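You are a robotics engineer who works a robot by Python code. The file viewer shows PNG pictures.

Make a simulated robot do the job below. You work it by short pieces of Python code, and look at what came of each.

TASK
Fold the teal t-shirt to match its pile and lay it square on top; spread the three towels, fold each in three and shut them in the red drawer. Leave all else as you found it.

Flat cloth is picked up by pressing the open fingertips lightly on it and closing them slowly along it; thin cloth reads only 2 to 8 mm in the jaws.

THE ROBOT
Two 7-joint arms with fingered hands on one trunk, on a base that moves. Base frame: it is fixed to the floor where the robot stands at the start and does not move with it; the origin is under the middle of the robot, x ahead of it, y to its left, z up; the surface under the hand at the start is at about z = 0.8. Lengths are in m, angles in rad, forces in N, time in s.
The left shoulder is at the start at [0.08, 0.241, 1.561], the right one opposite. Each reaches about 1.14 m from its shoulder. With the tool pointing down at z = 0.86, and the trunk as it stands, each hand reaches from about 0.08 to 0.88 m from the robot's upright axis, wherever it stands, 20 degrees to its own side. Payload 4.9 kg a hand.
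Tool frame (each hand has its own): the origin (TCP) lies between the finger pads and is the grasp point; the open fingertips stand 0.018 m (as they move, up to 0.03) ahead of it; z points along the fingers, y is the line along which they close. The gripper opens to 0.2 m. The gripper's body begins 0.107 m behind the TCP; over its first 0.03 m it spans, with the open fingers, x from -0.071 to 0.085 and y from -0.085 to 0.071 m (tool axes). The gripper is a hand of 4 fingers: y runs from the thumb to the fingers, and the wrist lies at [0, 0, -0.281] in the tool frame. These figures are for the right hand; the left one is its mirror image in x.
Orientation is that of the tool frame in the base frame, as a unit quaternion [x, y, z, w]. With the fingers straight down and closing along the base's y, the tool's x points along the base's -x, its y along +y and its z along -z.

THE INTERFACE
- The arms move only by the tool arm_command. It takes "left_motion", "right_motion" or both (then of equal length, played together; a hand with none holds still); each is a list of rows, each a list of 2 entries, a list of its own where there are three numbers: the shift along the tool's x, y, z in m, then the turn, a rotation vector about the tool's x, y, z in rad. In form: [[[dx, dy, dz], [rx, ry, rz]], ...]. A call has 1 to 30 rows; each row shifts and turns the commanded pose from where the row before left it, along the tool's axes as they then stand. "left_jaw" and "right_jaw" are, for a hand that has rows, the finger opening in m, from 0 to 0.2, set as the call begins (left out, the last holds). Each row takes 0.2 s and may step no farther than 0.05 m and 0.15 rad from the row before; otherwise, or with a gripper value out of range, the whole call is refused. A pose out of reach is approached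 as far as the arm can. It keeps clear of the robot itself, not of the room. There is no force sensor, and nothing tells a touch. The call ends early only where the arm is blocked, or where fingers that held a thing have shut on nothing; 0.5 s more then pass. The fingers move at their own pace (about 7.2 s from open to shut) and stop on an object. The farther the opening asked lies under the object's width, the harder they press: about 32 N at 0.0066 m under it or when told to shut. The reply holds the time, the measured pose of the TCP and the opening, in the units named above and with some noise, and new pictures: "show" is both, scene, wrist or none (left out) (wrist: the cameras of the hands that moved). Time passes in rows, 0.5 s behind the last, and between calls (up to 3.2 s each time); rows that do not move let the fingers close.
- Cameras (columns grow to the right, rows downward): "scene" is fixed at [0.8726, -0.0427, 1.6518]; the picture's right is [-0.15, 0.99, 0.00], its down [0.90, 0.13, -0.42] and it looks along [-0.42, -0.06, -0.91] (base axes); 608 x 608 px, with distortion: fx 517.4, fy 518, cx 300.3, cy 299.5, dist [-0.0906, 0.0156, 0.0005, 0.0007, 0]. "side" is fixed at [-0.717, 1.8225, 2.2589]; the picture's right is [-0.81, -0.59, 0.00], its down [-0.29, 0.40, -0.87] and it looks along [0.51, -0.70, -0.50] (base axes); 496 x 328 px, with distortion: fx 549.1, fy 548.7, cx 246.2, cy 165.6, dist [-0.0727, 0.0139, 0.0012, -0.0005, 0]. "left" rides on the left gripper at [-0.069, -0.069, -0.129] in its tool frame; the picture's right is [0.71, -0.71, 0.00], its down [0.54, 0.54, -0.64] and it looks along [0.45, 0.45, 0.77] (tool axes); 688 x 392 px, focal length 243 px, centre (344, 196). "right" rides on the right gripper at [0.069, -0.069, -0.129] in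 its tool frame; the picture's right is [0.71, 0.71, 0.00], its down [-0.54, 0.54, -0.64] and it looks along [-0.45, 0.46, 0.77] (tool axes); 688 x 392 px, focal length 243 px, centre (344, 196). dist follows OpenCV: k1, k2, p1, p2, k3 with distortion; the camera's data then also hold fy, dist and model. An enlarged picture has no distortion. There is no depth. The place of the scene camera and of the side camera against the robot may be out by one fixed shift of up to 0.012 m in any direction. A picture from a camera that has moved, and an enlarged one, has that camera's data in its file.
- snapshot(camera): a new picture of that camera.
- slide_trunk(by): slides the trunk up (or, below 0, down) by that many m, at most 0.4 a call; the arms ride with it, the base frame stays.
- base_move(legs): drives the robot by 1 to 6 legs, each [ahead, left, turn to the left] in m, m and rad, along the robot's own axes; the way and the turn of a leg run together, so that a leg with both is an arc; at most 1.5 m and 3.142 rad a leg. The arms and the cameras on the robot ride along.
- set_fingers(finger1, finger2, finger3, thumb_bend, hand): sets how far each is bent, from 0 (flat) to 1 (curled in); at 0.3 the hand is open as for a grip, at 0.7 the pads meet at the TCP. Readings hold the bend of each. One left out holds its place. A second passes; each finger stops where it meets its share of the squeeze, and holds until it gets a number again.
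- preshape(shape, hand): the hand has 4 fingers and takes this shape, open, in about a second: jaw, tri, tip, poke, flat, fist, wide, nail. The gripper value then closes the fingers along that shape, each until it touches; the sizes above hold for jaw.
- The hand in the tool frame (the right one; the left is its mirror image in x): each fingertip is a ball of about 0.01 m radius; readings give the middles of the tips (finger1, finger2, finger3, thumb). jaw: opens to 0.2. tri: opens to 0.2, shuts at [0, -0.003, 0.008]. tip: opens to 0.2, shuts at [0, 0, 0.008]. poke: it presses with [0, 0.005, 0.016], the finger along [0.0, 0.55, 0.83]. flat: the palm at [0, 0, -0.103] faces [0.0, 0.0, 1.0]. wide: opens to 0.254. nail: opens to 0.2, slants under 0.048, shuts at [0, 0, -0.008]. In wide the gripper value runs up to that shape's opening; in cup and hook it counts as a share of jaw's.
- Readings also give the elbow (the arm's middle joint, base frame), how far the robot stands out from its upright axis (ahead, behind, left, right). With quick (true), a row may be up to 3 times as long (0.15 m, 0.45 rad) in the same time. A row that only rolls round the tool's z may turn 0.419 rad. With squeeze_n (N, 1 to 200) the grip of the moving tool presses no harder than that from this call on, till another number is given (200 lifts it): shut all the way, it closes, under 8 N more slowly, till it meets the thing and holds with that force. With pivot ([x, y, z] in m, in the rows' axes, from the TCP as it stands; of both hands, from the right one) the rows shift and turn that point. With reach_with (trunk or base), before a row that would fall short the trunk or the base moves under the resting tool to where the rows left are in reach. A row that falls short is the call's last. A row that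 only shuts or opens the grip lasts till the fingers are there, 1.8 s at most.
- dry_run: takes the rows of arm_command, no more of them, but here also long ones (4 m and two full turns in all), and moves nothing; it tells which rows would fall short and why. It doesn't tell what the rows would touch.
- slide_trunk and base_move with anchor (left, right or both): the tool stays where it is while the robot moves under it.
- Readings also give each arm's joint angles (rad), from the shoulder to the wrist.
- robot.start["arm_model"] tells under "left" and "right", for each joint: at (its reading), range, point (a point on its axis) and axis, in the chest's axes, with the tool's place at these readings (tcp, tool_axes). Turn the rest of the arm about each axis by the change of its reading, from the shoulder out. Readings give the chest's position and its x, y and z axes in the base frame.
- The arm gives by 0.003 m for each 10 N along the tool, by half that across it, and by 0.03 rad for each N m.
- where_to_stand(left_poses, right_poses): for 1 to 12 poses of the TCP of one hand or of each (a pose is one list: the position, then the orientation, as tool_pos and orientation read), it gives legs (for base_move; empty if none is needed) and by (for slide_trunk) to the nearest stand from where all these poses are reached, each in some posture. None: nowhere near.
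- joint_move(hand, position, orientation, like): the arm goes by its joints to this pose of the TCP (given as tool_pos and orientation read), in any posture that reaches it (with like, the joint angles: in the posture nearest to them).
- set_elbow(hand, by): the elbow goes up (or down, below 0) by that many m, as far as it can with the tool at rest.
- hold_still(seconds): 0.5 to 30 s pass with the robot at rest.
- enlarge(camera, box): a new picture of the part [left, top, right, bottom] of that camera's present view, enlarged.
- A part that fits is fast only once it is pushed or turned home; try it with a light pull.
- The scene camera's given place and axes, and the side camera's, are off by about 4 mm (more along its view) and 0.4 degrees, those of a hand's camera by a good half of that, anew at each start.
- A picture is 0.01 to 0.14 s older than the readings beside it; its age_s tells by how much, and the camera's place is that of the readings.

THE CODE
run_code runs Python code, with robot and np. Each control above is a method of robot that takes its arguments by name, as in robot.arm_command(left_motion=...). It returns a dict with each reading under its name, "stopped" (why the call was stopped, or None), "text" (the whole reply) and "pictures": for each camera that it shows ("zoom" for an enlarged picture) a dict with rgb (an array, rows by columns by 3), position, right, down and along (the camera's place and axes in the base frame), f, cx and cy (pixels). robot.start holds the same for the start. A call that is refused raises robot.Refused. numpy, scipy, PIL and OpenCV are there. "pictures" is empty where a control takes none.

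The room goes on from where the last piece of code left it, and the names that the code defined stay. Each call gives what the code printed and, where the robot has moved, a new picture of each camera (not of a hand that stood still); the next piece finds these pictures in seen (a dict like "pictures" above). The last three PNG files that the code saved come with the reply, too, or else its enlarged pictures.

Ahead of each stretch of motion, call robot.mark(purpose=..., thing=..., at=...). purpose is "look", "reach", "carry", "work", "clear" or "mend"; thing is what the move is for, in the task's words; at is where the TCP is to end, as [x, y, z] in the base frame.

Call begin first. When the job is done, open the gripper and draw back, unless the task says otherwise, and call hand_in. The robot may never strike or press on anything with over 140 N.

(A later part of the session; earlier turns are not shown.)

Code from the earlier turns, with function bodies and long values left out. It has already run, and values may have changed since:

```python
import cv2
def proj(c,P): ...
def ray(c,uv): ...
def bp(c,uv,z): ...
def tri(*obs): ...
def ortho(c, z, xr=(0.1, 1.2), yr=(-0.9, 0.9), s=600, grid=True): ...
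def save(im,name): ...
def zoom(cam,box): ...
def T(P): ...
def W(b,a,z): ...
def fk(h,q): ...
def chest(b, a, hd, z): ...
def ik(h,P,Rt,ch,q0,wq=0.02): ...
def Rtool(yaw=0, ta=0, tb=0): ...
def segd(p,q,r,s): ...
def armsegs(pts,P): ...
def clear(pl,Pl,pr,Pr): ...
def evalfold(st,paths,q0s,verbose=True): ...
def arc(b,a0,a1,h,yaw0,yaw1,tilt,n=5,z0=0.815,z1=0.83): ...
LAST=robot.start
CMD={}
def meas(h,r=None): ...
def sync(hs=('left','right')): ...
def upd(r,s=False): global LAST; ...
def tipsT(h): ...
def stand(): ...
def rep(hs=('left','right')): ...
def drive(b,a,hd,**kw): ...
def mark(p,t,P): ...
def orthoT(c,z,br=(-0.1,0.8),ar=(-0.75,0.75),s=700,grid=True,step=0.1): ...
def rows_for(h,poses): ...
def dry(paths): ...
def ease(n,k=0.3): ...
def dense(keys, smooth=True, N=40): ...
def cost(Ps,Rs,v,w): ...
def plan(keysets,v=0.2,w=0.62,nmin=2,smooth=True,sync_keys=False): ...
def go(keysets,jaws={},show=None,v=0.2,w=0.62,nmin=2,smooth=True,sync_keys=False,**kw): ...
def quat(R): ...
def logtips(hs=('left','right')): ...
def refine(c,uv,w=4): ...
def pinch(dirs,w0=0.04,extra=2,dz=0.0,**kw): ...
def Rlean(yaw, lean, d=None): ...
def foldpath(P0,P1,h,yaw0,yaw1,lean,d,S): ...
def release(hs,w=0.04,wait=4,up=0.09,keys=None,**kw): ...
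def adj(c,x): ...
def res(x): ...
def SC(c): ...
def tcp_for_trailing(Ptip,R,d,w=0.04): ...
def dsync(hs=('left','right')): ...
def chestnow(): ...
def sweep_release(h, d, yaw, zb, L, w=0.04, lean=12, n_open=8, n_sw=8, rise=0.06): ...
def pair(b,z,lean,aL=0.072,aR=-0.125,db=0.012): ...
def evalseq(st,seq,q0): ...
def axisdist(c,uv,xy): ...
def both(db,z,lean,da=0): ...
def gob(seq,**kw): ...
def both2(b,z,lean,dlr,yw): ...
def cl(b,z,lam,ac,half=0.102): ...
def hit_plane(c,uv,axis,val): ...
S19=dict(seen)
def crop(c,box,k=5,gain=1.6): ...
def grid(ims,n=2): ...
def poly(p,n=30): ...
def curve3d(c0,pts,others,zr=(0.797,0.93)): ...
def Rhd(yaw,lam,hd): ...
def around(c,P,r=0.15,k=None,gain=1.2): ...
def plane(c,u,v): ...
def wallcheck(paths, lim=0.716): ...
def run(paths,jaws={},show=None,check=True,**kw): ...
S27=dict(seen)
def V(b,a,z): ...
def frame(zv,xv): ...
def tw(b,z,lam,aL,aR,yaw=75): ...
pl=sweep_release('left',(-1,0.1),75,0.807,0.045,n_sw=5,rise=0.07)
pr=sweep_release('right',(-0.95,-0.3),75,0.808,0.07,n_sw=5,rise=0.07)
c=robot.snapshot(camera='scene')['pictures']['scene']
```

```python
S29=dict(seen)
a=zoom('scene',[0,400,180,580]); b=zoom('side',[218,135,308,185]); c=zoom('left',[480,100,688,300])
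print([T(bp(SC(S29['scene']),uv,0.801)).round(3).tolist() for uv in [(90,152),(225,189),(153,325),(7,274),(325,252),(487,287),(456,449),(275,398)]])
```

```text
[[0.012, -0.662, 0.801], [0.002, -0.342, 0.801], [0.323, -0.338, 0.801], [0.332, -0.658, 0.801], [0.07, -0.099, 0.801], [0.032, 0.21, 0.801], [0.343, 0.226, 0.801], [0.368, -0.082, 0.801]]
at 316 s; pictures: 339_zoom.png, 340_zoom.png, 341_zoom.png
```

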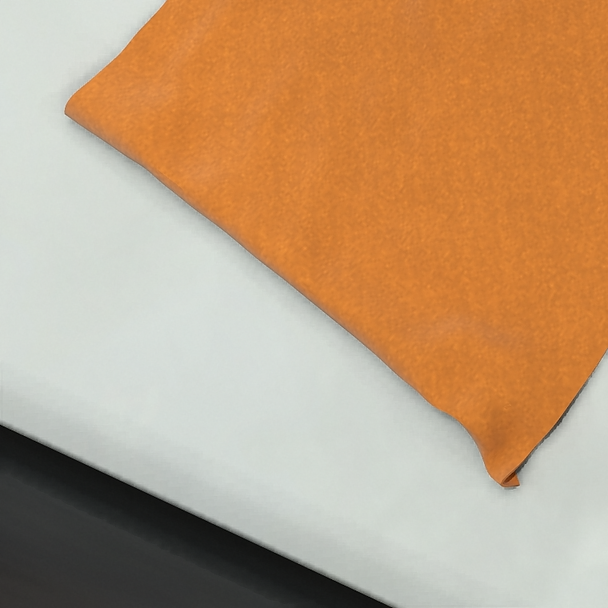

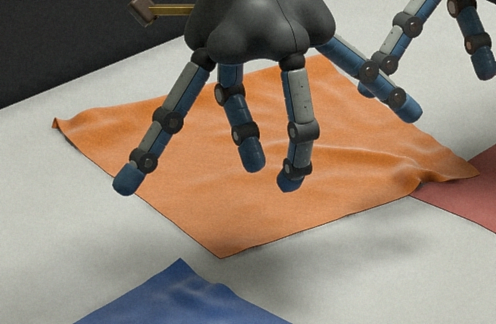

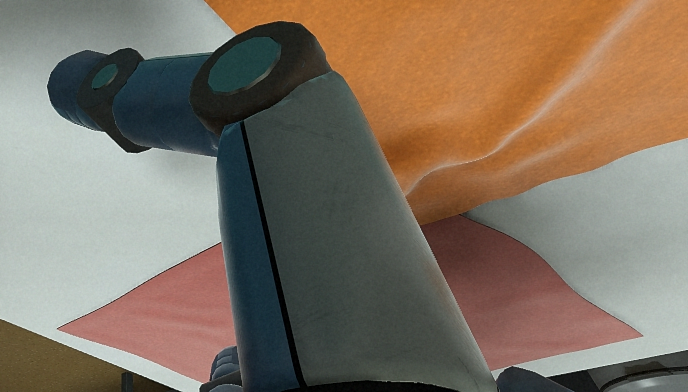

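```python
def mask(im,col):
    h=cv2.cvtColor(im,cv2.COLOR_RGB2HSV).astype(int); H,S_,Vv=h[...,0],h[...,1],h[...,2]
    m={'red':((H<6)|(H>172))&(S_>110)&(Vv>50),'orange':(H>=7)&(H<17)&(S_>150)&(Vv>90),'blue':(H>100)&(H<120)&(S_>120)&(Vv>40)}[col]
    m=cv2.morphologyEx(m.astype(np.uint8),cv2.MORPH_OPEN,np.ones((3,3),np.uint8))
    n,l,st,_=cv2.connectedComponentsWithStats(m); return l==1+np.argmax(st[1:,4])
def shape(c,col,z=0.802,br=(-0.03,0.73),ar=(-0.7,0.3)):
    im=orthoT(c,z,br,ar,1000,grid=False); m=mask(im,col).astype(np.uint8)
    ct=max(cv2.findContours(m,cv2.RETR_EXTERNAL,cv2.CHAIN_APPROX_NONE)[0],key=len); hull=cv2.convexHull(ct)
    r=cv2.minAreaRect(ct); bx=cv2.boxPoints(r)
    print(col,'area %.4f hull %.4f'%(m.sum()/1e6,cv2.contourArea(hull)/1e6),'rect',np.round(r[1],0),'ang %.1f'%r[2],'box',np.round(np.stack([br[1]-bx[:,1]/1000,ar[1]-bx[:,0]/1000],1),3).tolist())
    return m
shape(SC(S19['scene']),'red'); shape(SC(S27['scene']),'blue'); shape(SC(S29['scene']),'orange',br=(0.25,0.73),ar=(-0.55,-0.05));
```

```text
red area 0.1010 hull 0.1057 rect [333. 326.] ang 89.3 box [[0.335999995470047, -0.33899998664855957], [0.3400000035762787, -0.6639999747276306], [0.007000000216066837, -0.6679999828338623], [0.003000000026077032, -0.34299999475479126]]
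blue area 0.0177 hull 0.0212 rect [147. 243.] ang 83.7 box [[0.1850000023841858, 0.14900000393390656], [0.21199999749660492, -0.09300000220537186], [0.06599999964237213, -0.10899999737739563], [0.039000000804662704, 0.13300000131130219]]
orange area 0.0854 hull 0.0896 rect [314. 301.] ang 11.2 box [[0.3619999885559082, -0.10999999940395355], [0.6570000052452087, -0.16899999976158142], [0.5960000157356262, -0.47699999809265137], [0.3009999990463257, -0.4180000126361847]]
at 316 s; pictures: none, as the robot has not moved
```

```python
def handpts(h,P,R,w,idle=0.146):
    sx=1 if h=='right' else -1; r=w/2+0.01; kn=max(0.056,0.05+0.45*r); pts=[];rad=[]
    def fing(u,seq):
        for (r0,z0),(r1,z1) in zip(seq[:-1],seq[1:]):
            for t in np.linspace(0,1,5): rr=r0+(r1-r0)*t; pts.append((u[0]*rr,u[1]*rr,z0+(z1-z0)*t)); rad.append(0.013)
    act=[(0.058,-0.105),(kn,-0.033),(r,0.008)]
    for u in((0,1),(0,-1)): fing(u,act)
    for u in((1,0),(-1,0)): fing(u,[(0.058,-0.105),(idle,-0.012)] if LAST[h+'_shape']=='tip' else act)
    pts+=[(0,0,-0.135),(sx*0.069,-0.069,-0.129),(0,0,-0.2),(0,0,-0.281)]; rad+=[0.072,0.022,0.04,0.052]
    return np.array(pts)@R.T+P,np.array(rad)
def handclear(paths,jaws={}):
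    n=max(len(p) for p in paths.values()); m=9
    for i in range(n):
        o=[]
        for h in('left','right'):
            P,R=(paths[h][min(i,len(paths[h])-1)] if h in paths else CMD[h]); w=max(LAST[h+'_width'],jaws.get(h,0))
            o.append(handpts(h,P,R,w,0.146 if w>0.01 else 0.125))
        m=min(m,(np.linalg.norm(o[0][0][:,None]-o[1][0][None],axis=-1)-o[0][1][:,None]-o[1][1][None]).min())
    return m
_run3=run
def run(paths,jaws={},show=None,check=True,**kw):
    m=handclear(paths,jaws)
    if m<0.005: raise RuntimeError('hands too close %.3f'%m)
    return _run3(paths,jaws,show,check,**kw)
gL=np.array([0.607,-0.190]); gR=np.array([0.551,-0.443])
mark('mend','orange towel',W(*gL,0.819))
drive(-0.23,-0.285,0); dsync(); rep()
go({'left':[(W(0.42,-0.02,0.96),Rtool(96)),(W(0.57,-0.12,0.96),Rtool(94)),(W(*gL,0.94),Rtool(92))],'right':[(W(0.42,-0.40,0.96),Rtool(20)),(W(0.51,-0.48,0.96),Rtool(-65)),(W(*gR,0.94),Rtool(-88))]},sync_keys=True,w=0.66)
upd(robot.slide_trunk(by=-0.085)); dsync(); rep()
```

```text
t 318.0 stand [-0.229 -0.286 -0.018  1.448]
left T [0.2628 0.0058 0.9216] err(b,a,z) [-0.0003 -0.0003  0.0006] rot err 0.000 w 0.0445 bend [0.0, 0.61, 0.0, 0.61] q [1.004, 1.517, -2.14, 2.016, 1.459, -1.171, -2.021] el [0.12 0.31 1.4 ]
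right T [ 0.3479 -0.2693  0.9226] err(b,a,z) [-0.0004 -0.0003  0.0001] rot err 0.000 w 0.0468 bend [0.0, 0.61, 0.0, 0.61] q [0.379, 1.244, -1.798, 1.614, 1.419, -1.449, -1.97] el [ 0.26 -0.64  1.3 ]
t 328.0 stand [-0.228 -0.287 -0.133  1.363]
left T [ 0.607  -0.1897  0.8561] err(b,a,z) [-0.0001  0.0006  0.0011] rot err 0.000 w 0.0445 bend [0.0, 0.61, 0.0, 0.61] q [0.279, 1.412, -1.88, 0.998, 1.597, -1.225, -2.365] el [0.29 0.04 1.28]
right T [ 0.5507 -0.4435  0.8555] err(b,a,z) [-0.0005  0.      0.0004] rot err 0.000 w 0.0468 bend [0.0, 0.61, 0.0, 0.61] q [0.548, 1.11, -1.468, 1.319, 1.096, -1.543, 0.719] el [ 0.22 -0.7   1.17]
at 328 s; pictures: scene, right, left, side
```

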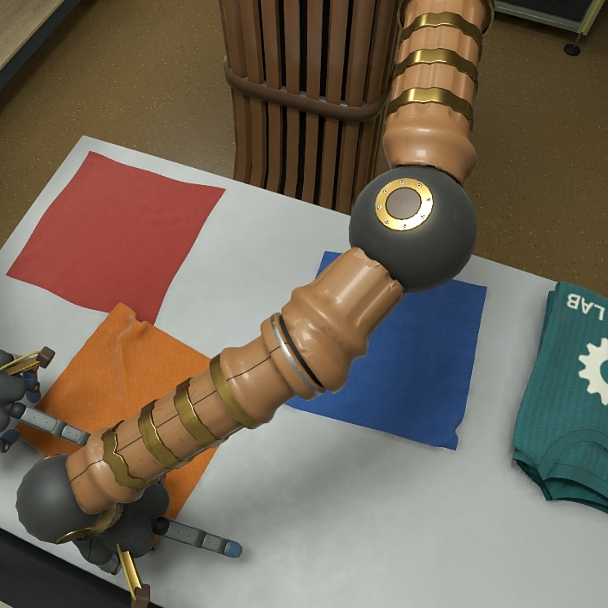

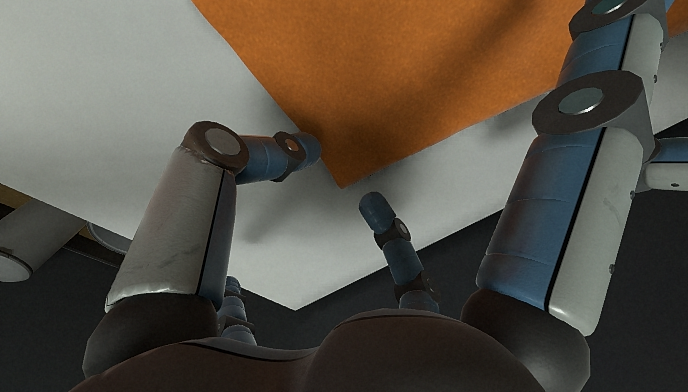

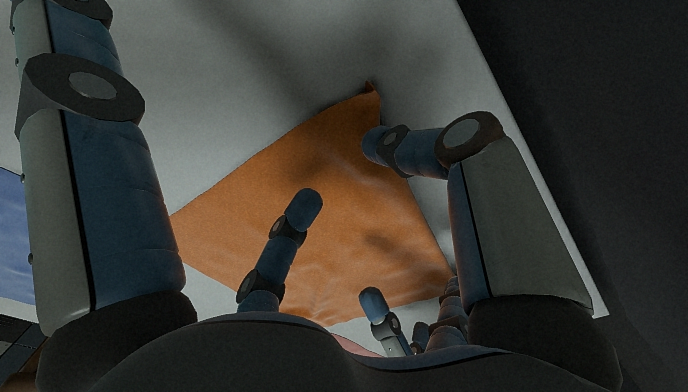

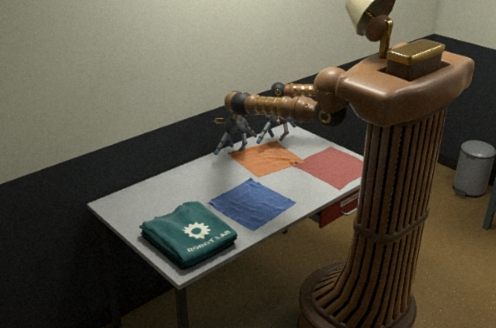

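```python
import inspect
rep()
print(stand())
```

```text
t 328.0 stand [-0.228 -0.287 -0.133  1.363]
left T [ 0.607  -0.1897  0.8561] err(b,a,z) [-0.0001  0.0006  0.0011] rot err 0.000 w 0.0445 bend [0.0, 0.61, 0.0, 0.61] q [0.279, 1.412, -1.88, 0.998, 1.597, -1.225, -2.365] el [0.29 0.04 1.28]
right T [ 0.5507 -0.4435  0.8555] err(b,a,z) [-0.0005  0.      0.0004] rot err 0.000 w 0.0468 bend [0.0, 0.61, 0.0, 0.61] q [0.548, 1.11, -1.468, 1.319, 1.096, -1.543, 0.719] el [ 0.22 -0.7   1.17]
(np.float64(-0.22839214994841836), np.float64(-0.2865351828925659), np.float64(-0.13302448179940768), 1.3629)
at 328 s; pictures: none, as the robot has not moved
```

```python
cs=SC(robot.snapshot(camera='scene')['pictures']['scene'])
cl_=robot.snapshot(camera='left')['pictures']['left']
cr_=robot.snapshot(camera='right')['pictures']['right']
save(orthoT(cs,0.802,(-0.1,0.75),(-0.75,0.7),700),'a.png')
iL=orthoT(cl_,0.803,(0.45,0.73),(-0.33,-0.05),2000,step=0.02)
iR=orthoT(cr_,0.803,(0.40,0.68),(-0.58,-0.30),2000,step=0.02)
def dot(im,b,a,br,ar,s,c=(255,0,255)):
    cv2.circle(im,(int((ar[1]-a)*s),int((br[1]-b)*s)),4,c,-1)
for t in tipsT('left'): dot(iL,t[0],t[1],(0.45,0.73),(-0.33,-0.05),2000)
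for t in tipsT('right'): dot(iR,t[0],t[1],(0.40,0.68),(-0.58,-0.30),2000)
save(np.hstack([iL[:560,:560],iR[:560,:560]]),'b.png')
save(np.vstack([cl_['rgb'],cr_['rgb']]),'c.png')
print(tipsT('left'),tipsT('right'))
```

```text
[[ 0.6026 -0.0471  0.8683]
 [ 0.5737 -0.1907  0.8486]
 [ 0.6125 -0.3354  0.8684]
 [ 0.6392 -0.1888  0.8481]] [[ 0.5458 -0.2976  0.8681]
 [ 0.5819 -0.4426  0.8469]
 [ 0.5556 -0.5893  0.8694]
 [ 0.5188 -0.444   0.8481]]
at 328 s; pictures: a.png, b.png, c.png
```

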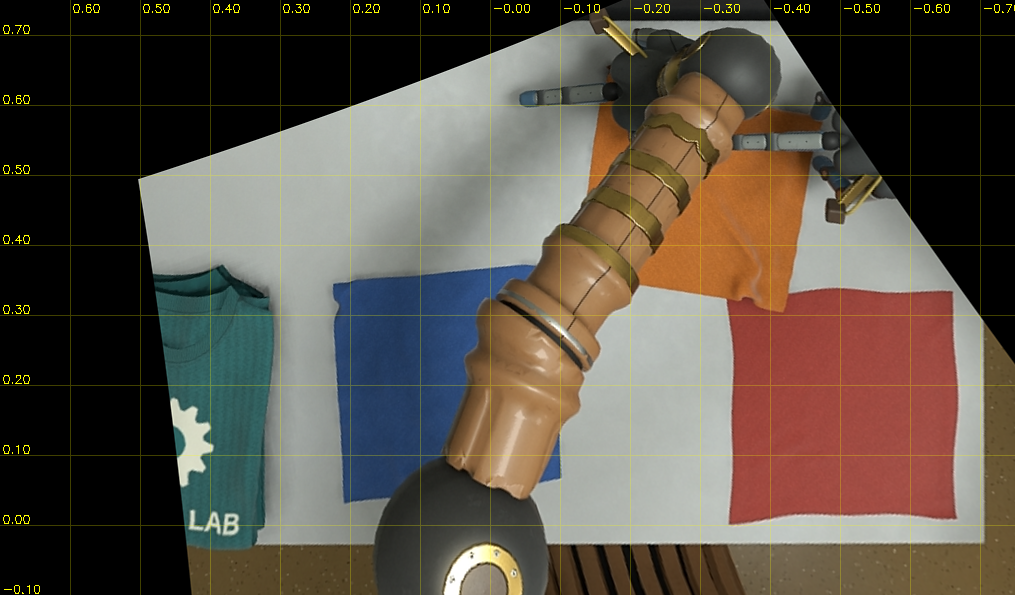

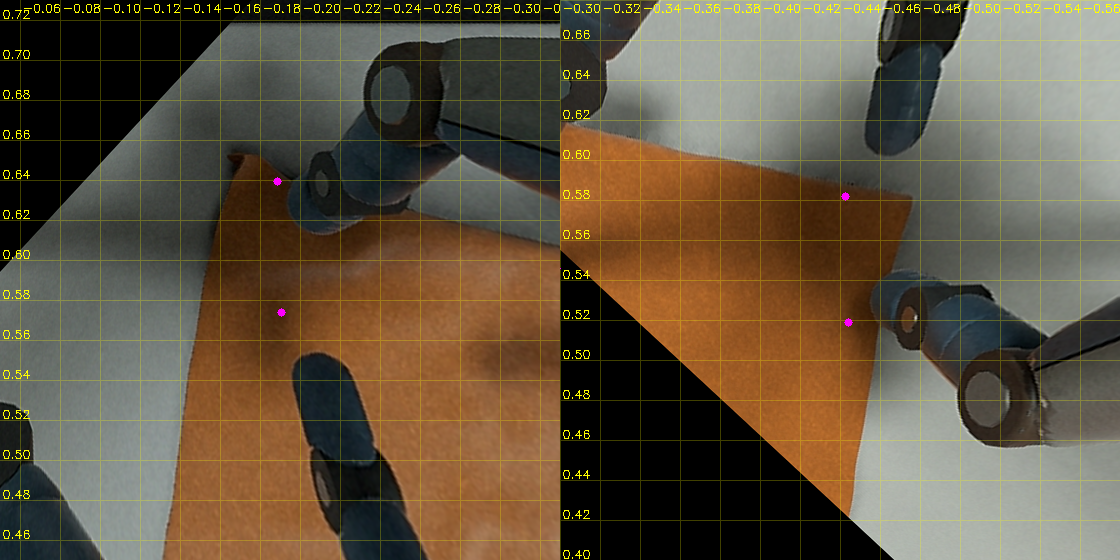

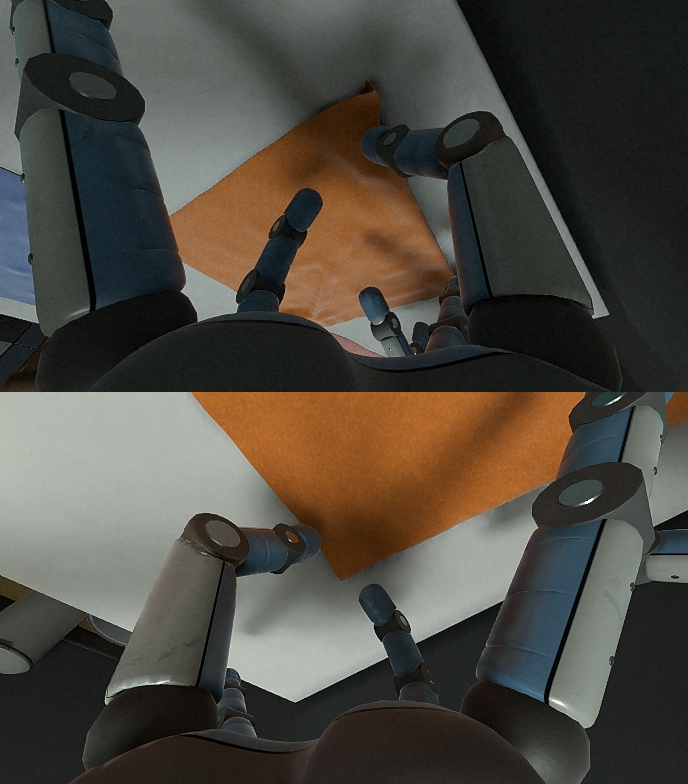

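```python
mark('mend','orange towel',W(0.59,-0.19,0.8175))
gL=W(0.606,-0.190,0.8175); gR=W(0.551,-0.443,0.8175)
r=go({'left':[(gL,CMD['left'][1])],'right':[(gR,CMD['right'][1])]},v=0.08)
rep()
r=pinch({'left':(-1,0),'right':(-1,0)},w0=0.045,extra=3)
rep()
r=go({h:[(CMD[h][0]+V(0,0,0.04),CMD[h][1])] for h in('left','right')},v=0.1,show='both')
rep()
save(np.vstack([r['pictures']['left']['rgb'],r['pictures']['right']['rgb']]),'c.png')
```

```text
t 329.3 stand [-0.228 -0.287 -0.133  1.363]
left T [ 0.6064 -0.19    0.8202] err(b,a,z) [ 0.0004 -0.      0.0027] rot err 0.004 w 0.0447 bend [0.0, 0.61, 0.0, 0.61] q [0.255, 1.356, -1.878, 0.935, 1.566, -1.196, -2.389] el [0.28 0.03 1.25]
right T [ 0.5509 -0.4428  0.8193] err(b,a,z) [-0.0001  0.0002  0.0018] rot err 0.003 w 0.047 bend [0.0, 0.61, 0.0, 0.61] q [0.532, 1.07, -1.477, 1.264, 1.061, -1.496, 0.691] el [ 0.21 -0.69  1.15]
t 332.0 stand [-0.228 -0.287 -0.133  1.363]
left T [ 0.587  -0.1905  0.8212] err(b,a,z) [ 0.0015 -0.0005  0.0037] rot err 0.003 w 0.0 bend [0.16, 0.69, 0.17, 0.7] q [0.297, 1.375, -1.908, 1.04, 1.56, -1.182, -2.323] el [0.28 0.05 1.26]
right T [ 0.5296 -0.4429  0.818 ] err(b,a,z) [-0.0009  0.0001  0.0005] rot err 0.000 w 0.0095 bend [0.26, 0.73, 0.26, 0.68] q [0.576, 1.049, -1.494, 1.346, 1.042, -1.518, 0.728] el [ 0.2  -0.7   1.14]
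t 333.2 stand [-0.228 -0.287 -0.133  1.363]
left T [ 0.5854 -0.1894  0.857 ] err(b,a,z) [-0.0001  0.0006 -0.0005] rot err 0.000 w 0.0 bend [0.26, 0.69, 0.26, 0.7] q [0.328, 1.417, -1.881, 1.112, 1.56, -1.227, -2.293] el [0.28 0.06 1.28]
right T [ 0.5297 -0.4427  0.8576] err(b,a,z) [-0.0008  0.0003  0.0001] rot err 0.000 w 0.0095 bend [0.26, 0.73, 0.26, 0.68] q [0.588, 1.089, -1.475, 1.405, 1.077, -1.571, 0.756] el [ 0.21 -0.71  1.16]
at 333 s; pictures: scene, right, left, side, c.png
```

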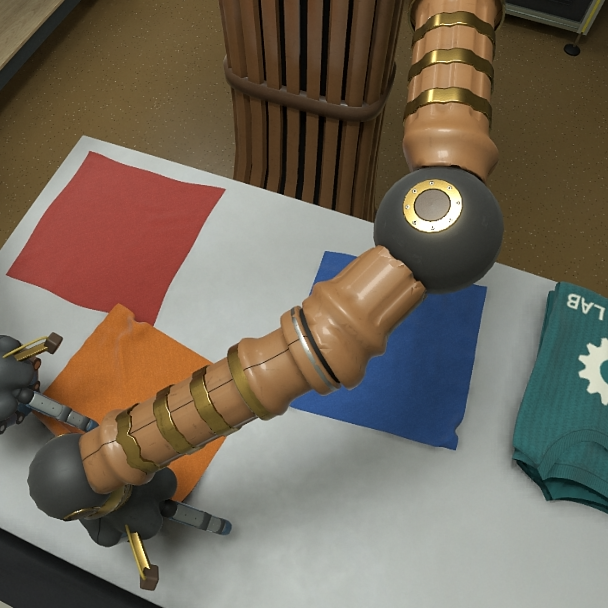

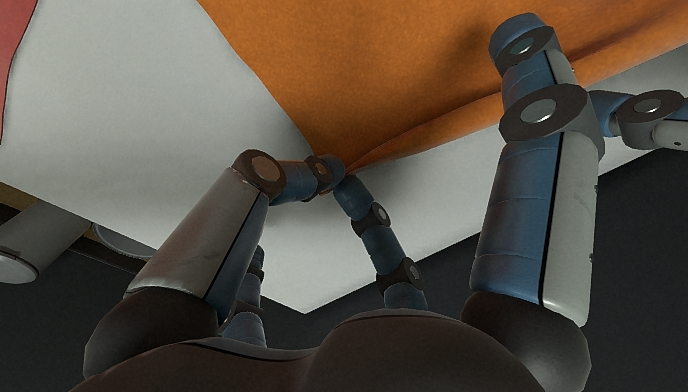

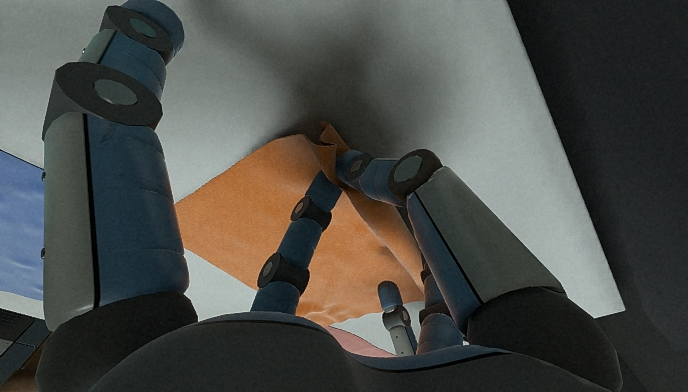

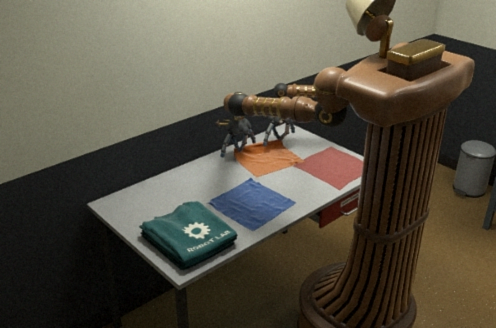

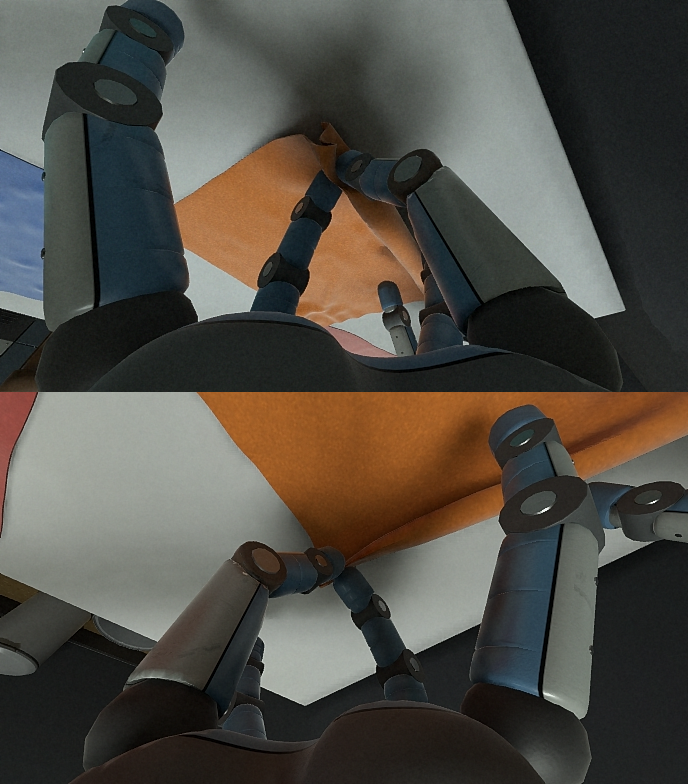

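```python
mark('mend','orange towel',W(0.665,-0.137,1.12))
seq=[{'left':(W(0.585,-0.172,0.96),Rlean(97,10,(1,0))),'right':(W(0.555,-0.427,0.96),Rlean(-83,10,(1,0)))},
     {'left':(W(0.615,-0.150,1.07),Rlean(103,26,(1,0))),'right':(W(0.608,-0.406,1.07),Rlean(-77,26,(1,0)))},
     {'left':(W(0.660,-0.138,1.125),Rlean(105,36,(1,0))),'right':(W(0.660,-0.394,1.125),Rlean(-75,36,(1,0)))}]
r=gob(seq,v=0.15,sync_keys=True,show='both')
rep()
save(np.vstack([r['pictures']['left']['rgb'],r['pictures']['right']['rgb']]),'c.png')
z=zoom('side',(200,90,330,200)); save(z['rgb'],'a.png')
```

```text
t 336.6 stand [-0.228 -0.287 -0.133  1.363]
left T [ 0.6595 -0.1375  1.1258] err(b,a,z) [-0.0005  0.0005  0.0008] rot err 0.008 w 0.0 bend [0.26, 0.69, 0.26, 0.7] q [0.522, 1.82, -1.848, 1.614, 1.159, -1.173, -1.637] el [0.25 0.14 1.46]
right T [ 0.6597 -0.3937  1.1247] err(b,a,z) [-0.0003  0.0003 -0.0003] rot err 0.004 w 0.0095 bend [0.26, 0.73, 0.26, 0.68] q [0.611, 1.306, -1.311, 1.644, 0.908, -1.356, 0.695] el [ 0.23 -0.74  1.26]
at 337 s; pictures: scene, right, left, side, c.png, a.png
```

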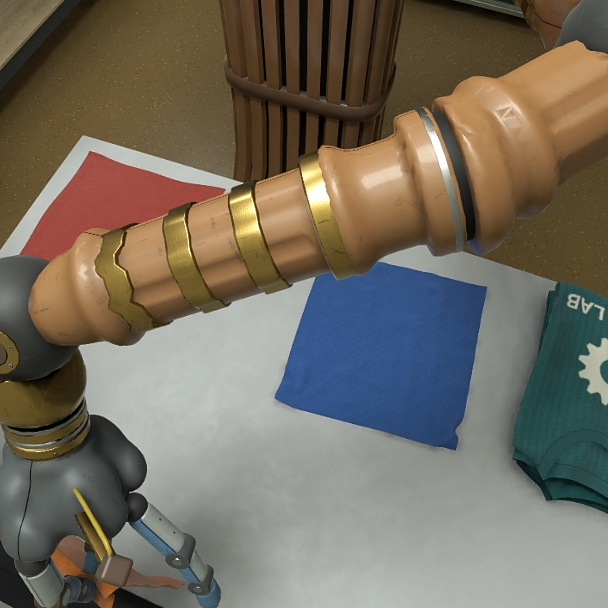

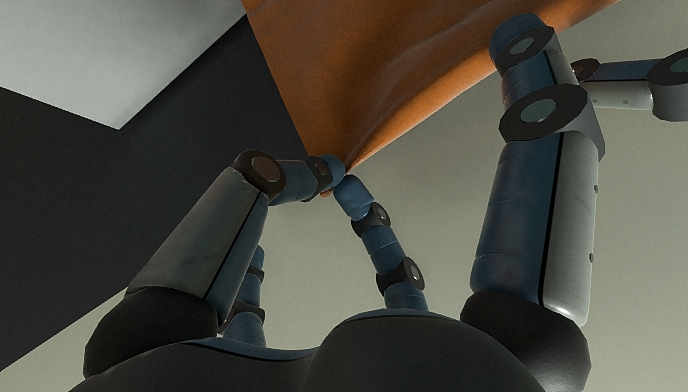

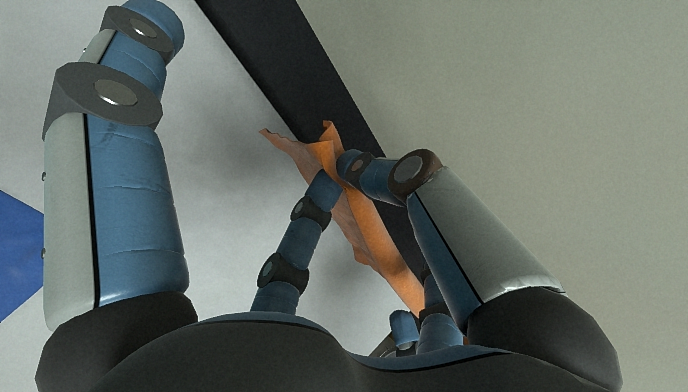

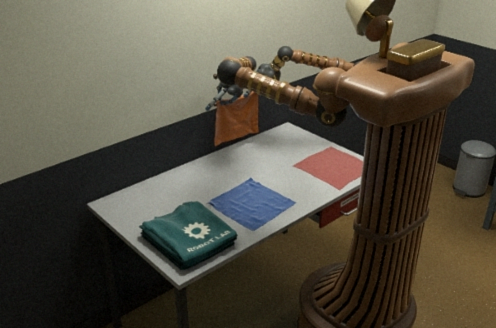

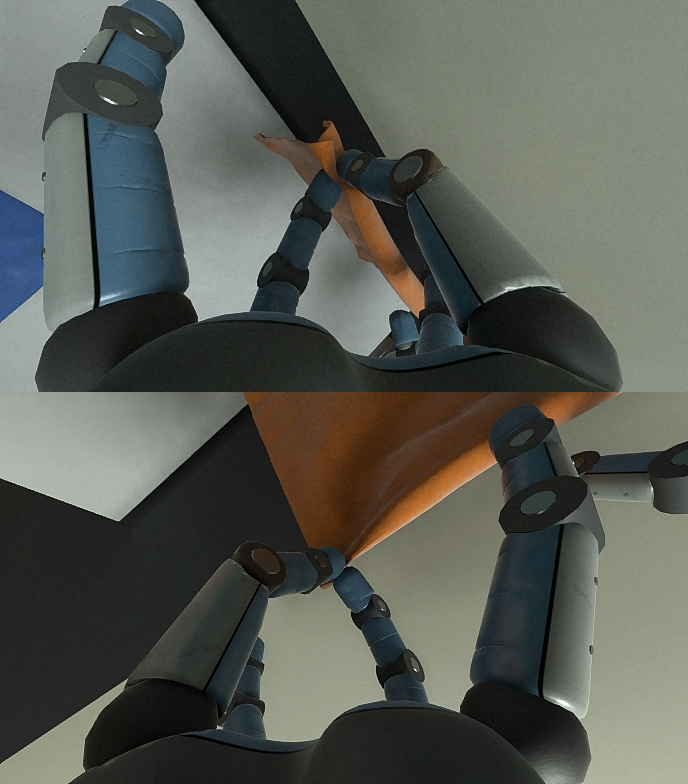

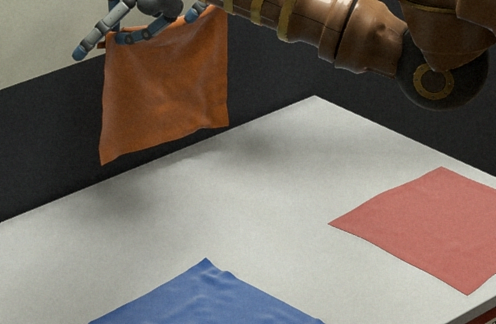

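```python
z=zoom('side',(200,80,290,155)); save(z['rgb'],'a.png'); Z1=z
cl_=robot.snapshot(camera='left')['pictures']['left']
zl=zoom('left',(240,100,460,330)); save(zl['rgb'],'b.png')
print(z['rgb'].shape, zl['rgb'].shape)
```

```text
(324, 496, 3) (392, 688, 3)
at 339 s; pictures: a.png, b.png
```

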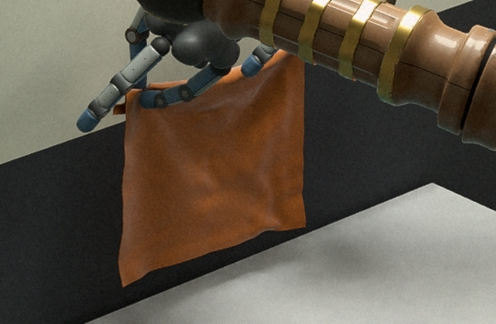

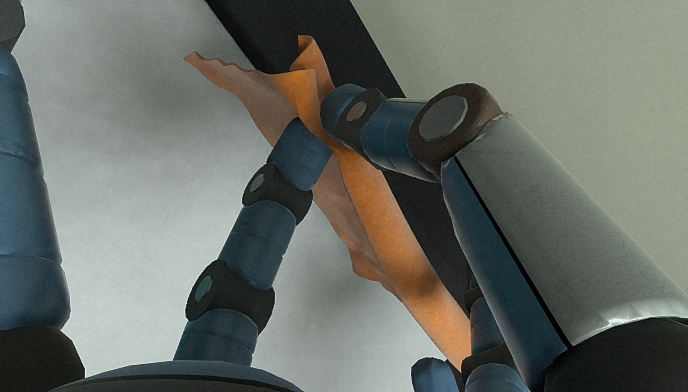

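```python
p,e=tri((Z1,(123,287)),(zl,(184,57))); print(T(p),e)
for uv in [(123,287),(160,268),(215,250),(265,231),(305,226),(127,92),(303,52)]:
    print(uv,hit_plane(Z1,uv,0,0.665).round(3))
for uv in [(184,57),(355,272),(385,283)]:
    print(uv,hit_plane(zl,uv,2,0.83).round(3))
```

```text
[ 0.6571 -0.0876  0.8828] [0.0015, 0.0015]
(123, 287) [ 0.665 -0.092  0.878]
(160, 268) [ 0.665 -0.152  0.884]
(215, 250) [ 0.665 -0.244  0.878]
(265, 231) [ 0.665 -0.33   0.877]
(305, 226) [ 0.665 -0.402  0.86 ]
(127, 92) [ 0.665 -0.107  1.137]
(303, 52) [ 0.665 -0.395  1.11 ]
(184, 57) [ 0.661 -0.09   0.83 ]
(355, 272) [ 0.655 -0.422  0.83 ]
(385, 283) [ 0.677 -0.47   0.83 ]
at 339 s; pictures: none, as the robot has not moved
```

```python
mark('mend','orange towel',W(0.425,-0.153,0.835))
RL=Rlean(105,36,(1,0)); RR=Rlean(-75,36,(1,0))
def pr(b,z,dz=0.008,db=0.0,aL=-0.153,aR=-0.408): return {'left':(W(b+db,aL,z-dz),RL),'right':(W(b-db,aR,z+dz),RR)}
p1=plan({h:[pr(0.682,1.088)[h]] for h in('left','right')},v=0.08,nmin=5)
sv=dict(CMD)
for h in p1: CMD[h]=p1[h][-1]
seq=[pr(0.664,1.058),pr(0.617,1.022,0.007,0.001),pr(0.533,0.945,0.004,0.004),pr(0.453,0.868,0.001,0.007),pr(0.421,0.835,0,0.008)]
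p2=plan({h:[p[h] for p in seq] for h in('left','right')},v=0.13,sync_keys=True)
CMD.update(sv)
paths={h:p1[h]+p2[h] for h in p1}; print(len(paths['left']))
r=run(paths,show='both'); rep()
save(np.vstack([r['pictures']['left']['rgb'],r['pictures']['right']['rgb']]),'c.png')
z=zoom('side',(220,110,350,200)); save(z['rgb'],'a.png')
```

```text
24
Traceback (most recent call last):
  File "code113", line 12, in <module>
    r=run(paths,show='both'); rep()
  File "code106", line 25, in run
    return _run3(paths,jaws,show,check,**kw)
  File "code89", line 19, in run
    wallcheck({h:p[len(p)//4:] for h,p in paths.items()}); return _run2(paths,jaws,show,check,**kw)
    ~~~~~~~~~^^^^^^^^^^^^^^^^^^^^^^^^^^^^^^^^^^^^^^^^^^^^
  File "code89", line 15, in wallcheck
    if worst>lim: raise RuntimeError('wall %.3f'%worst)
                  ^^^^^^^^^^^^^^^^^^^^^^^^^^^^^^^^^^^^^
RuntimeError: wall 0.726
at 339 s; pictures: none, as the robot has not moved
```

```python
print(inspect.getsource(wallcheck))
import re
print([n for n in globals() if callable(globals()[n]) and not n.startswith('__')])
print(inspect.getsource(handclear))
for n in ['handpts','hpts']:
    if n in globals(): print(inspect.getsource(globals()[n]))
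print(tipsT('left'),tipsT('right'))
```

```text
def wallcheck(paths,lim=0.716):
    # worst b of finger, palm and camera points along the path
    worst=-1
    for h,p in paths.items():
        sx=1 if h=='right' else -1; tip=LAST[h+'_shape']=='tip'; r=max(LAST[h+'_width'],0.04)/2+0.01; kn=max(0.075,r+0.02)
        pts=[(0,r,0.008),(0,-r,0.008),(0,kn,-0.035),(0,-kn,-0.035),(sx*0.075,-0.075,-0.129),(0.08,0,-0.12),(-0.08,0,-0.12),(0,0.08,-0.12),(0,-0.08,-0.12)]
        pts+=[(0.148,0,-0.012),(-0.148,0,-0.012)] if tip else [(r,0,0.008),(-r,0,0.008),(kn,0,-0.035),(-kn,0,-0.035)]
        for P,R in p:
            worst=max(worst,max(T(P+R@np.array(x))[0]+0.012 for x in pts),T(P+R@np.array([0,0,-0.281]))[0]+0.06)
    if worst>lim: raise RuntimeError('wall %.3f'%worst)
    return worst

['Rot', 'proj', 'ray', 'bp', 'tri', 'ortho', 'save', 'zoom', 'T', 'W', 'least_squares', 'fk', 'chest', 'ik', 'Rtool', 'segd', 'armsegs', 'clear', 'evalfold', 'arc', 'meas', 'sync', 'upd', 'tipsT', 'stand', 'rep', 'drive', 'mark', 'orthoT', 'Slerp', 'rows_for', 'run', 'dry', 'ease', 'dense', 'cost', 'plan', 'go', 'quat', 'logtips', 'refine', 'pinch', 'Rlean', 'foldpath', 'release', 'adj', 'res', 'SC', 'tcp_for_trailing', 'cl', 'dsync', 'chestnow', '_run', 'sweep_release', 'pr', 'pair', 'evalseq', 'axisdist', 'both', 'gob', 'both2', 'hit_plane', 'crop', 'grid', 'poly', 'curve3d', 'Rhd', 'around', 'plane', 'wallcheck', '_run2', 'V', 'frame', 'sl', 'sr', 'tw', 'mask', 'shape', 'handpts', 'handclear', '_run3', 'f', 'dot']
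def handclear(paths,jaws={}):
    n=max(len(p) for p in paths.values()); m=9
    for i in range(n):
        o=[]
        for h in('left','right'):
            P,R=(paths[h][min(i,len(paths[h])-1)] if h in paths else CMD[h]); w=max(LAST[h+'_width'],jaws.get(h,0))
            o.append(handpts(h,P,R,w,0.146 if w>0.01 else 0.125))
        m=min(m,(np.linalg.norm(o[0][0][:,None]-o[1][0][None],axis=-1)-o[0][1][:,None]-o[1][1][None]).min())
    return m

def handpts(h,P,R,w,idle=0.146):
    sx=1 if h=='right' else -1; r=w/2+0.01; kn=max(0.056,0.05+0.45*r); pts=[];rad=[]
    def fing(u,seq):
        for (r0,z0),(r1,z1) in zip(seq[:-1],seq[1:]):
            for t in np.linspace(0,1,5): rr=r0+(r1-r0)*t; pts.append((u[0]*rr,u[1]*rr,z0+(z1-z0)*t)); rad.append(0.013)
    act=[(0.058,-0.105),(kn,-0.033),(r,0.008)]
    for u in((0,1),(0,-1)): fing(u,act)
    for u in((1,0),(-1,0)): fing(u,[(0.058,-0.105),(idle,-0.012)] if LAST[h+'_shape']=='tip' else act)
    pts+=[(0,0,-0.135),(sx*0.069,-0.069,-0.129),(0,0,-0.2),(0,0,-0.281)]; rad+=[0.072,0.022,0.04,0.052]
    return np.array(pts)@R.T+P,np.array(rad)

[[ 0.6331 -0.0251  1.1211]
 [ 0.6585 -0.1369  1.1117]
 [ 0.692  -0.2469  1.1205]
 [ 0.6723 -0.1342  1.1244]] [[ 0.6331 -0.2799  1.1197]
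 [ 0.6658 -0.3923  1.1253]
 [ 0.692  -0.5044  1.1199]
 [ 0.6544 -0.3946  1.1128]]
at 339 s; pictures: none, as the robot has not moved
```

```python
p1=plan({h:[pr(0.668,1.080)[h]] for h in('left','right')},v=0.08,nmin=5)
sv=dict(CMD)
for h in p1: CMD[h]=p1[h][-1]
seq=[pr(0.655,1.056),pr(0.614,1.022,0.007,0.001),pr(0.532,0.945,0.004,0.004),pr(0.452,0.868,0.001,0.007),pr(0.420,0.835,0,0.008)]
p2=plan({h:[p[h] for p in seq] for h in('left','right')},v=0.13,sync_keys=True)
CMD.update(sv)
paths={h:p1[h]+p2[h] for h in p1}; print(len(paths['left']))
r=run(paths,show='both'); rep()
save(np.vstack([r['pictures']['left']['rgb'],r['pictures']['right']['rgb']]),'c.png')
z=zoom('side',(220,110,350,200)); save(z['rgb'],'a.png')
save(orthoT(SC(r['pictures']['scene']),0.802,(0.2,0.75),(-0.6,0.1),1200,step=0.05),'b.png')
```

```text
24
t 344.2 stand [-0.228 -0.287 -0.133  1.363]
left T [ 0.4275 -0.152   0.8345] err(b,a,z) [-0.0005  0.001  -0.0005] rot err 0.008 w 0.0 bend [0.26, 0.69, 0.26, 0.7] q [0.55, 1.443, -2.222, 2.012, 0.513, -1.328, -1.028] el [0.24 0.16 1.28]
right T [ 0.4114 -0.4075  0.835 ] err(b,a,z) [-0.0006  0.0005  0.    ] rot err 0.006 w 0.0095 bend [0.26, 0.73, 0.26, 0.68] q [1.115, 0.86, -1.957, 2.1, 0.297, -1.241, 0.899] el [ 0.03 -0.8   1.06]
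at 344 s; pictures: scene, right, left, side, c.png, a.png, b.png
```

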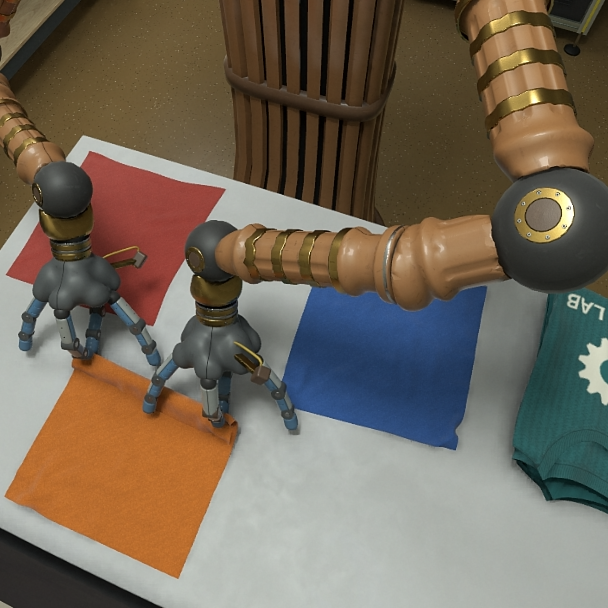

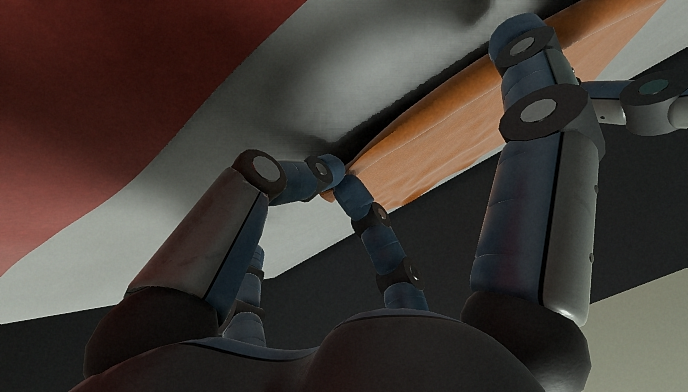

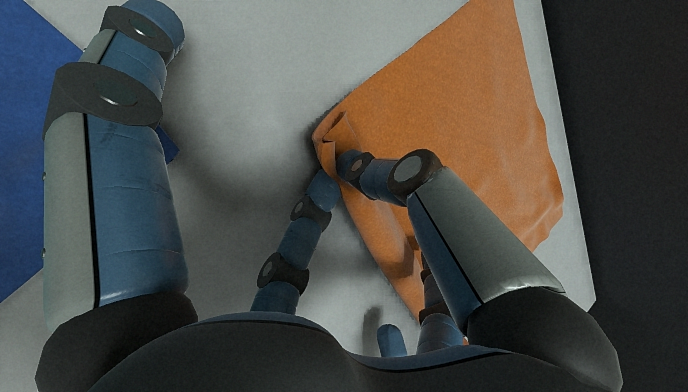

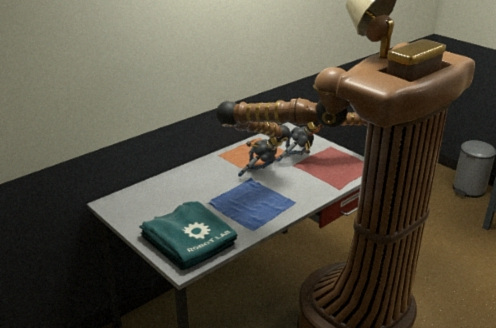

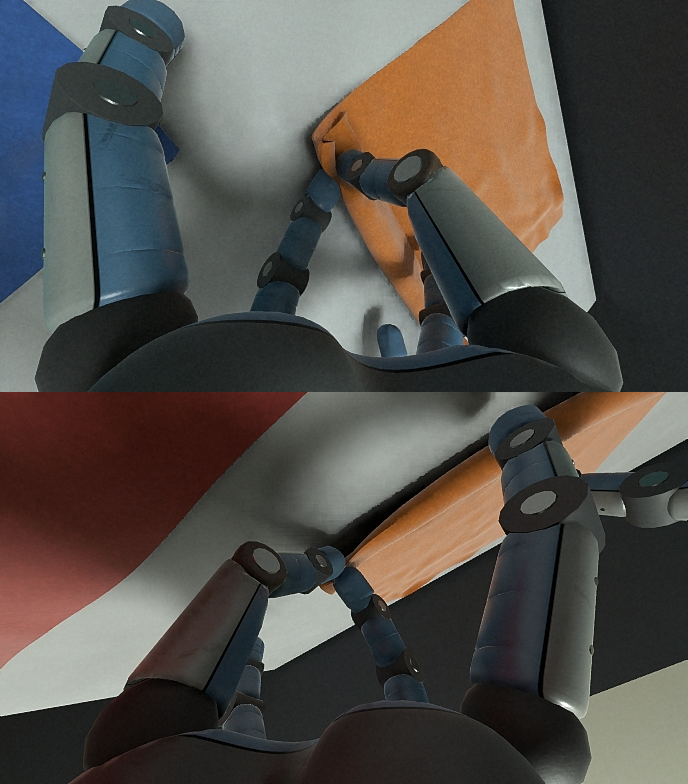

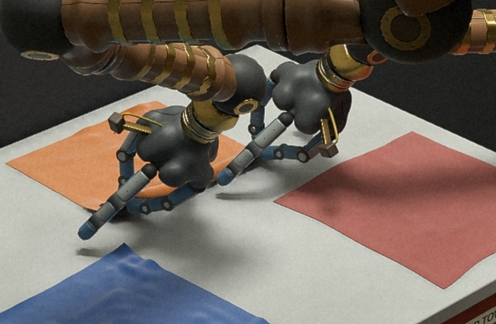

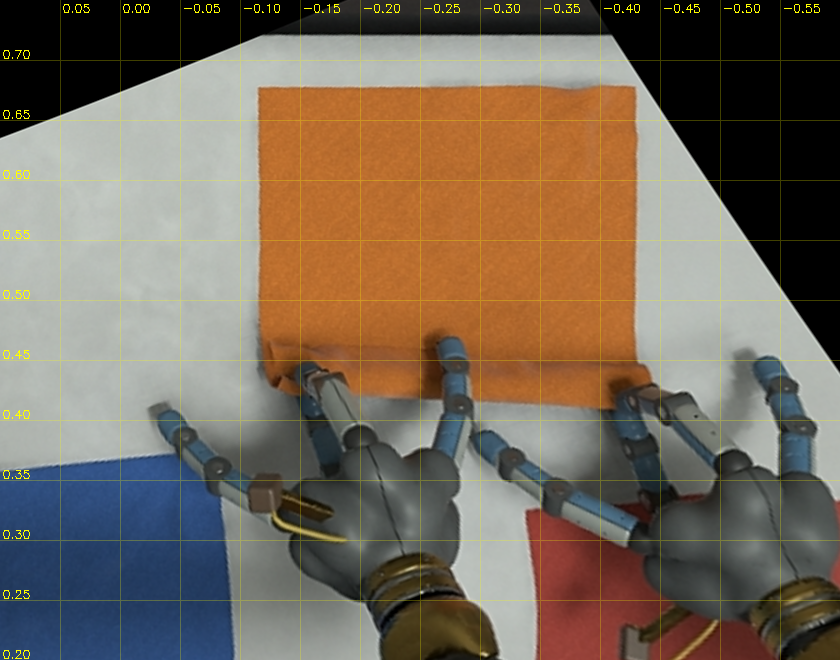

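```python
mark('work','orange towel',W(0.30,-0.153,0.88))
paths={'left':sweep_release('left',(-1,0),105,0.806,0.105,w=0.04,lean=10,n_open=8,n_sw=9,rise=0.06),
       'right':sweep_release('right',(-1,0),-75,0.806,0.09,w=0.04,lean=10,n_open=8,n_sw=9,rise=0.06)}
for h in paths: print(h,[T(p[0]).round(3).tolist() for p in paths[h][::3]])
r=run(paths,{'left':0.04,'right':0.04},show='both'); rep()
save(np.vstack([r['pictures']['left']['rgb'],r['pictures']['right']['rgb']]),'c.png')
z=zoom('side',(220,110,350,200)); save(z['rgb'],'a.png')
save(orthoT(SC(r['pictures']['scene']),0.802,(0.2,0.75),(-0.6,0.1),1200,step=0.05),'b.png')
```

```text
left [[0.426, -0.154, 0.833], [0.419, -0.156, 0.828], [0.413, -0.157, 0.829], [0.396, -0.157, 0.829], [0.354, -0.157, 0.829], [0.313, -0.157, 0.84], [0.301, -0.157, 0.889]]
right [[0.41, -0.409, 0.833], [0.403, -0.411, 0.828], [0.397, -0.412, 0.829], [0.383, -0.412, 0.829], [0.346, -0.412, 0.829], [0.311, -0.412, 0.84], [0.3, -0.412, 0.889]]
t 349.0 stand [-0.228 -0.287 -0.133  1.363]
left T [ 0.297  -0.1556  0.9069] err(b,a,z) [-0.0012  0.0013 -0.0002] rot err 0.003 w 0.0399 bend [0.0, 0.62, 0.0, 0.62] q [0.703, 1.581, -2.002, 2.025, 1.566, -1.176, -1.599] el [0.22 0.22 1.35]
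right T [ 0.2967 -0.4112  0.9076] err(b,a,z) [-0.0005  0.0008  0.0005] rot err 0.005 w 0.0407 bend [0.0, 0.62, 0.0, 0.62] q [0.768, 1.171, -1.71, 2.009, 1.295, -1.714, 1.014] el [ 0.18 -0.78  1.18]
at 349 s; pictures: scene, right, left, side, c.png, a.png, b.png
```

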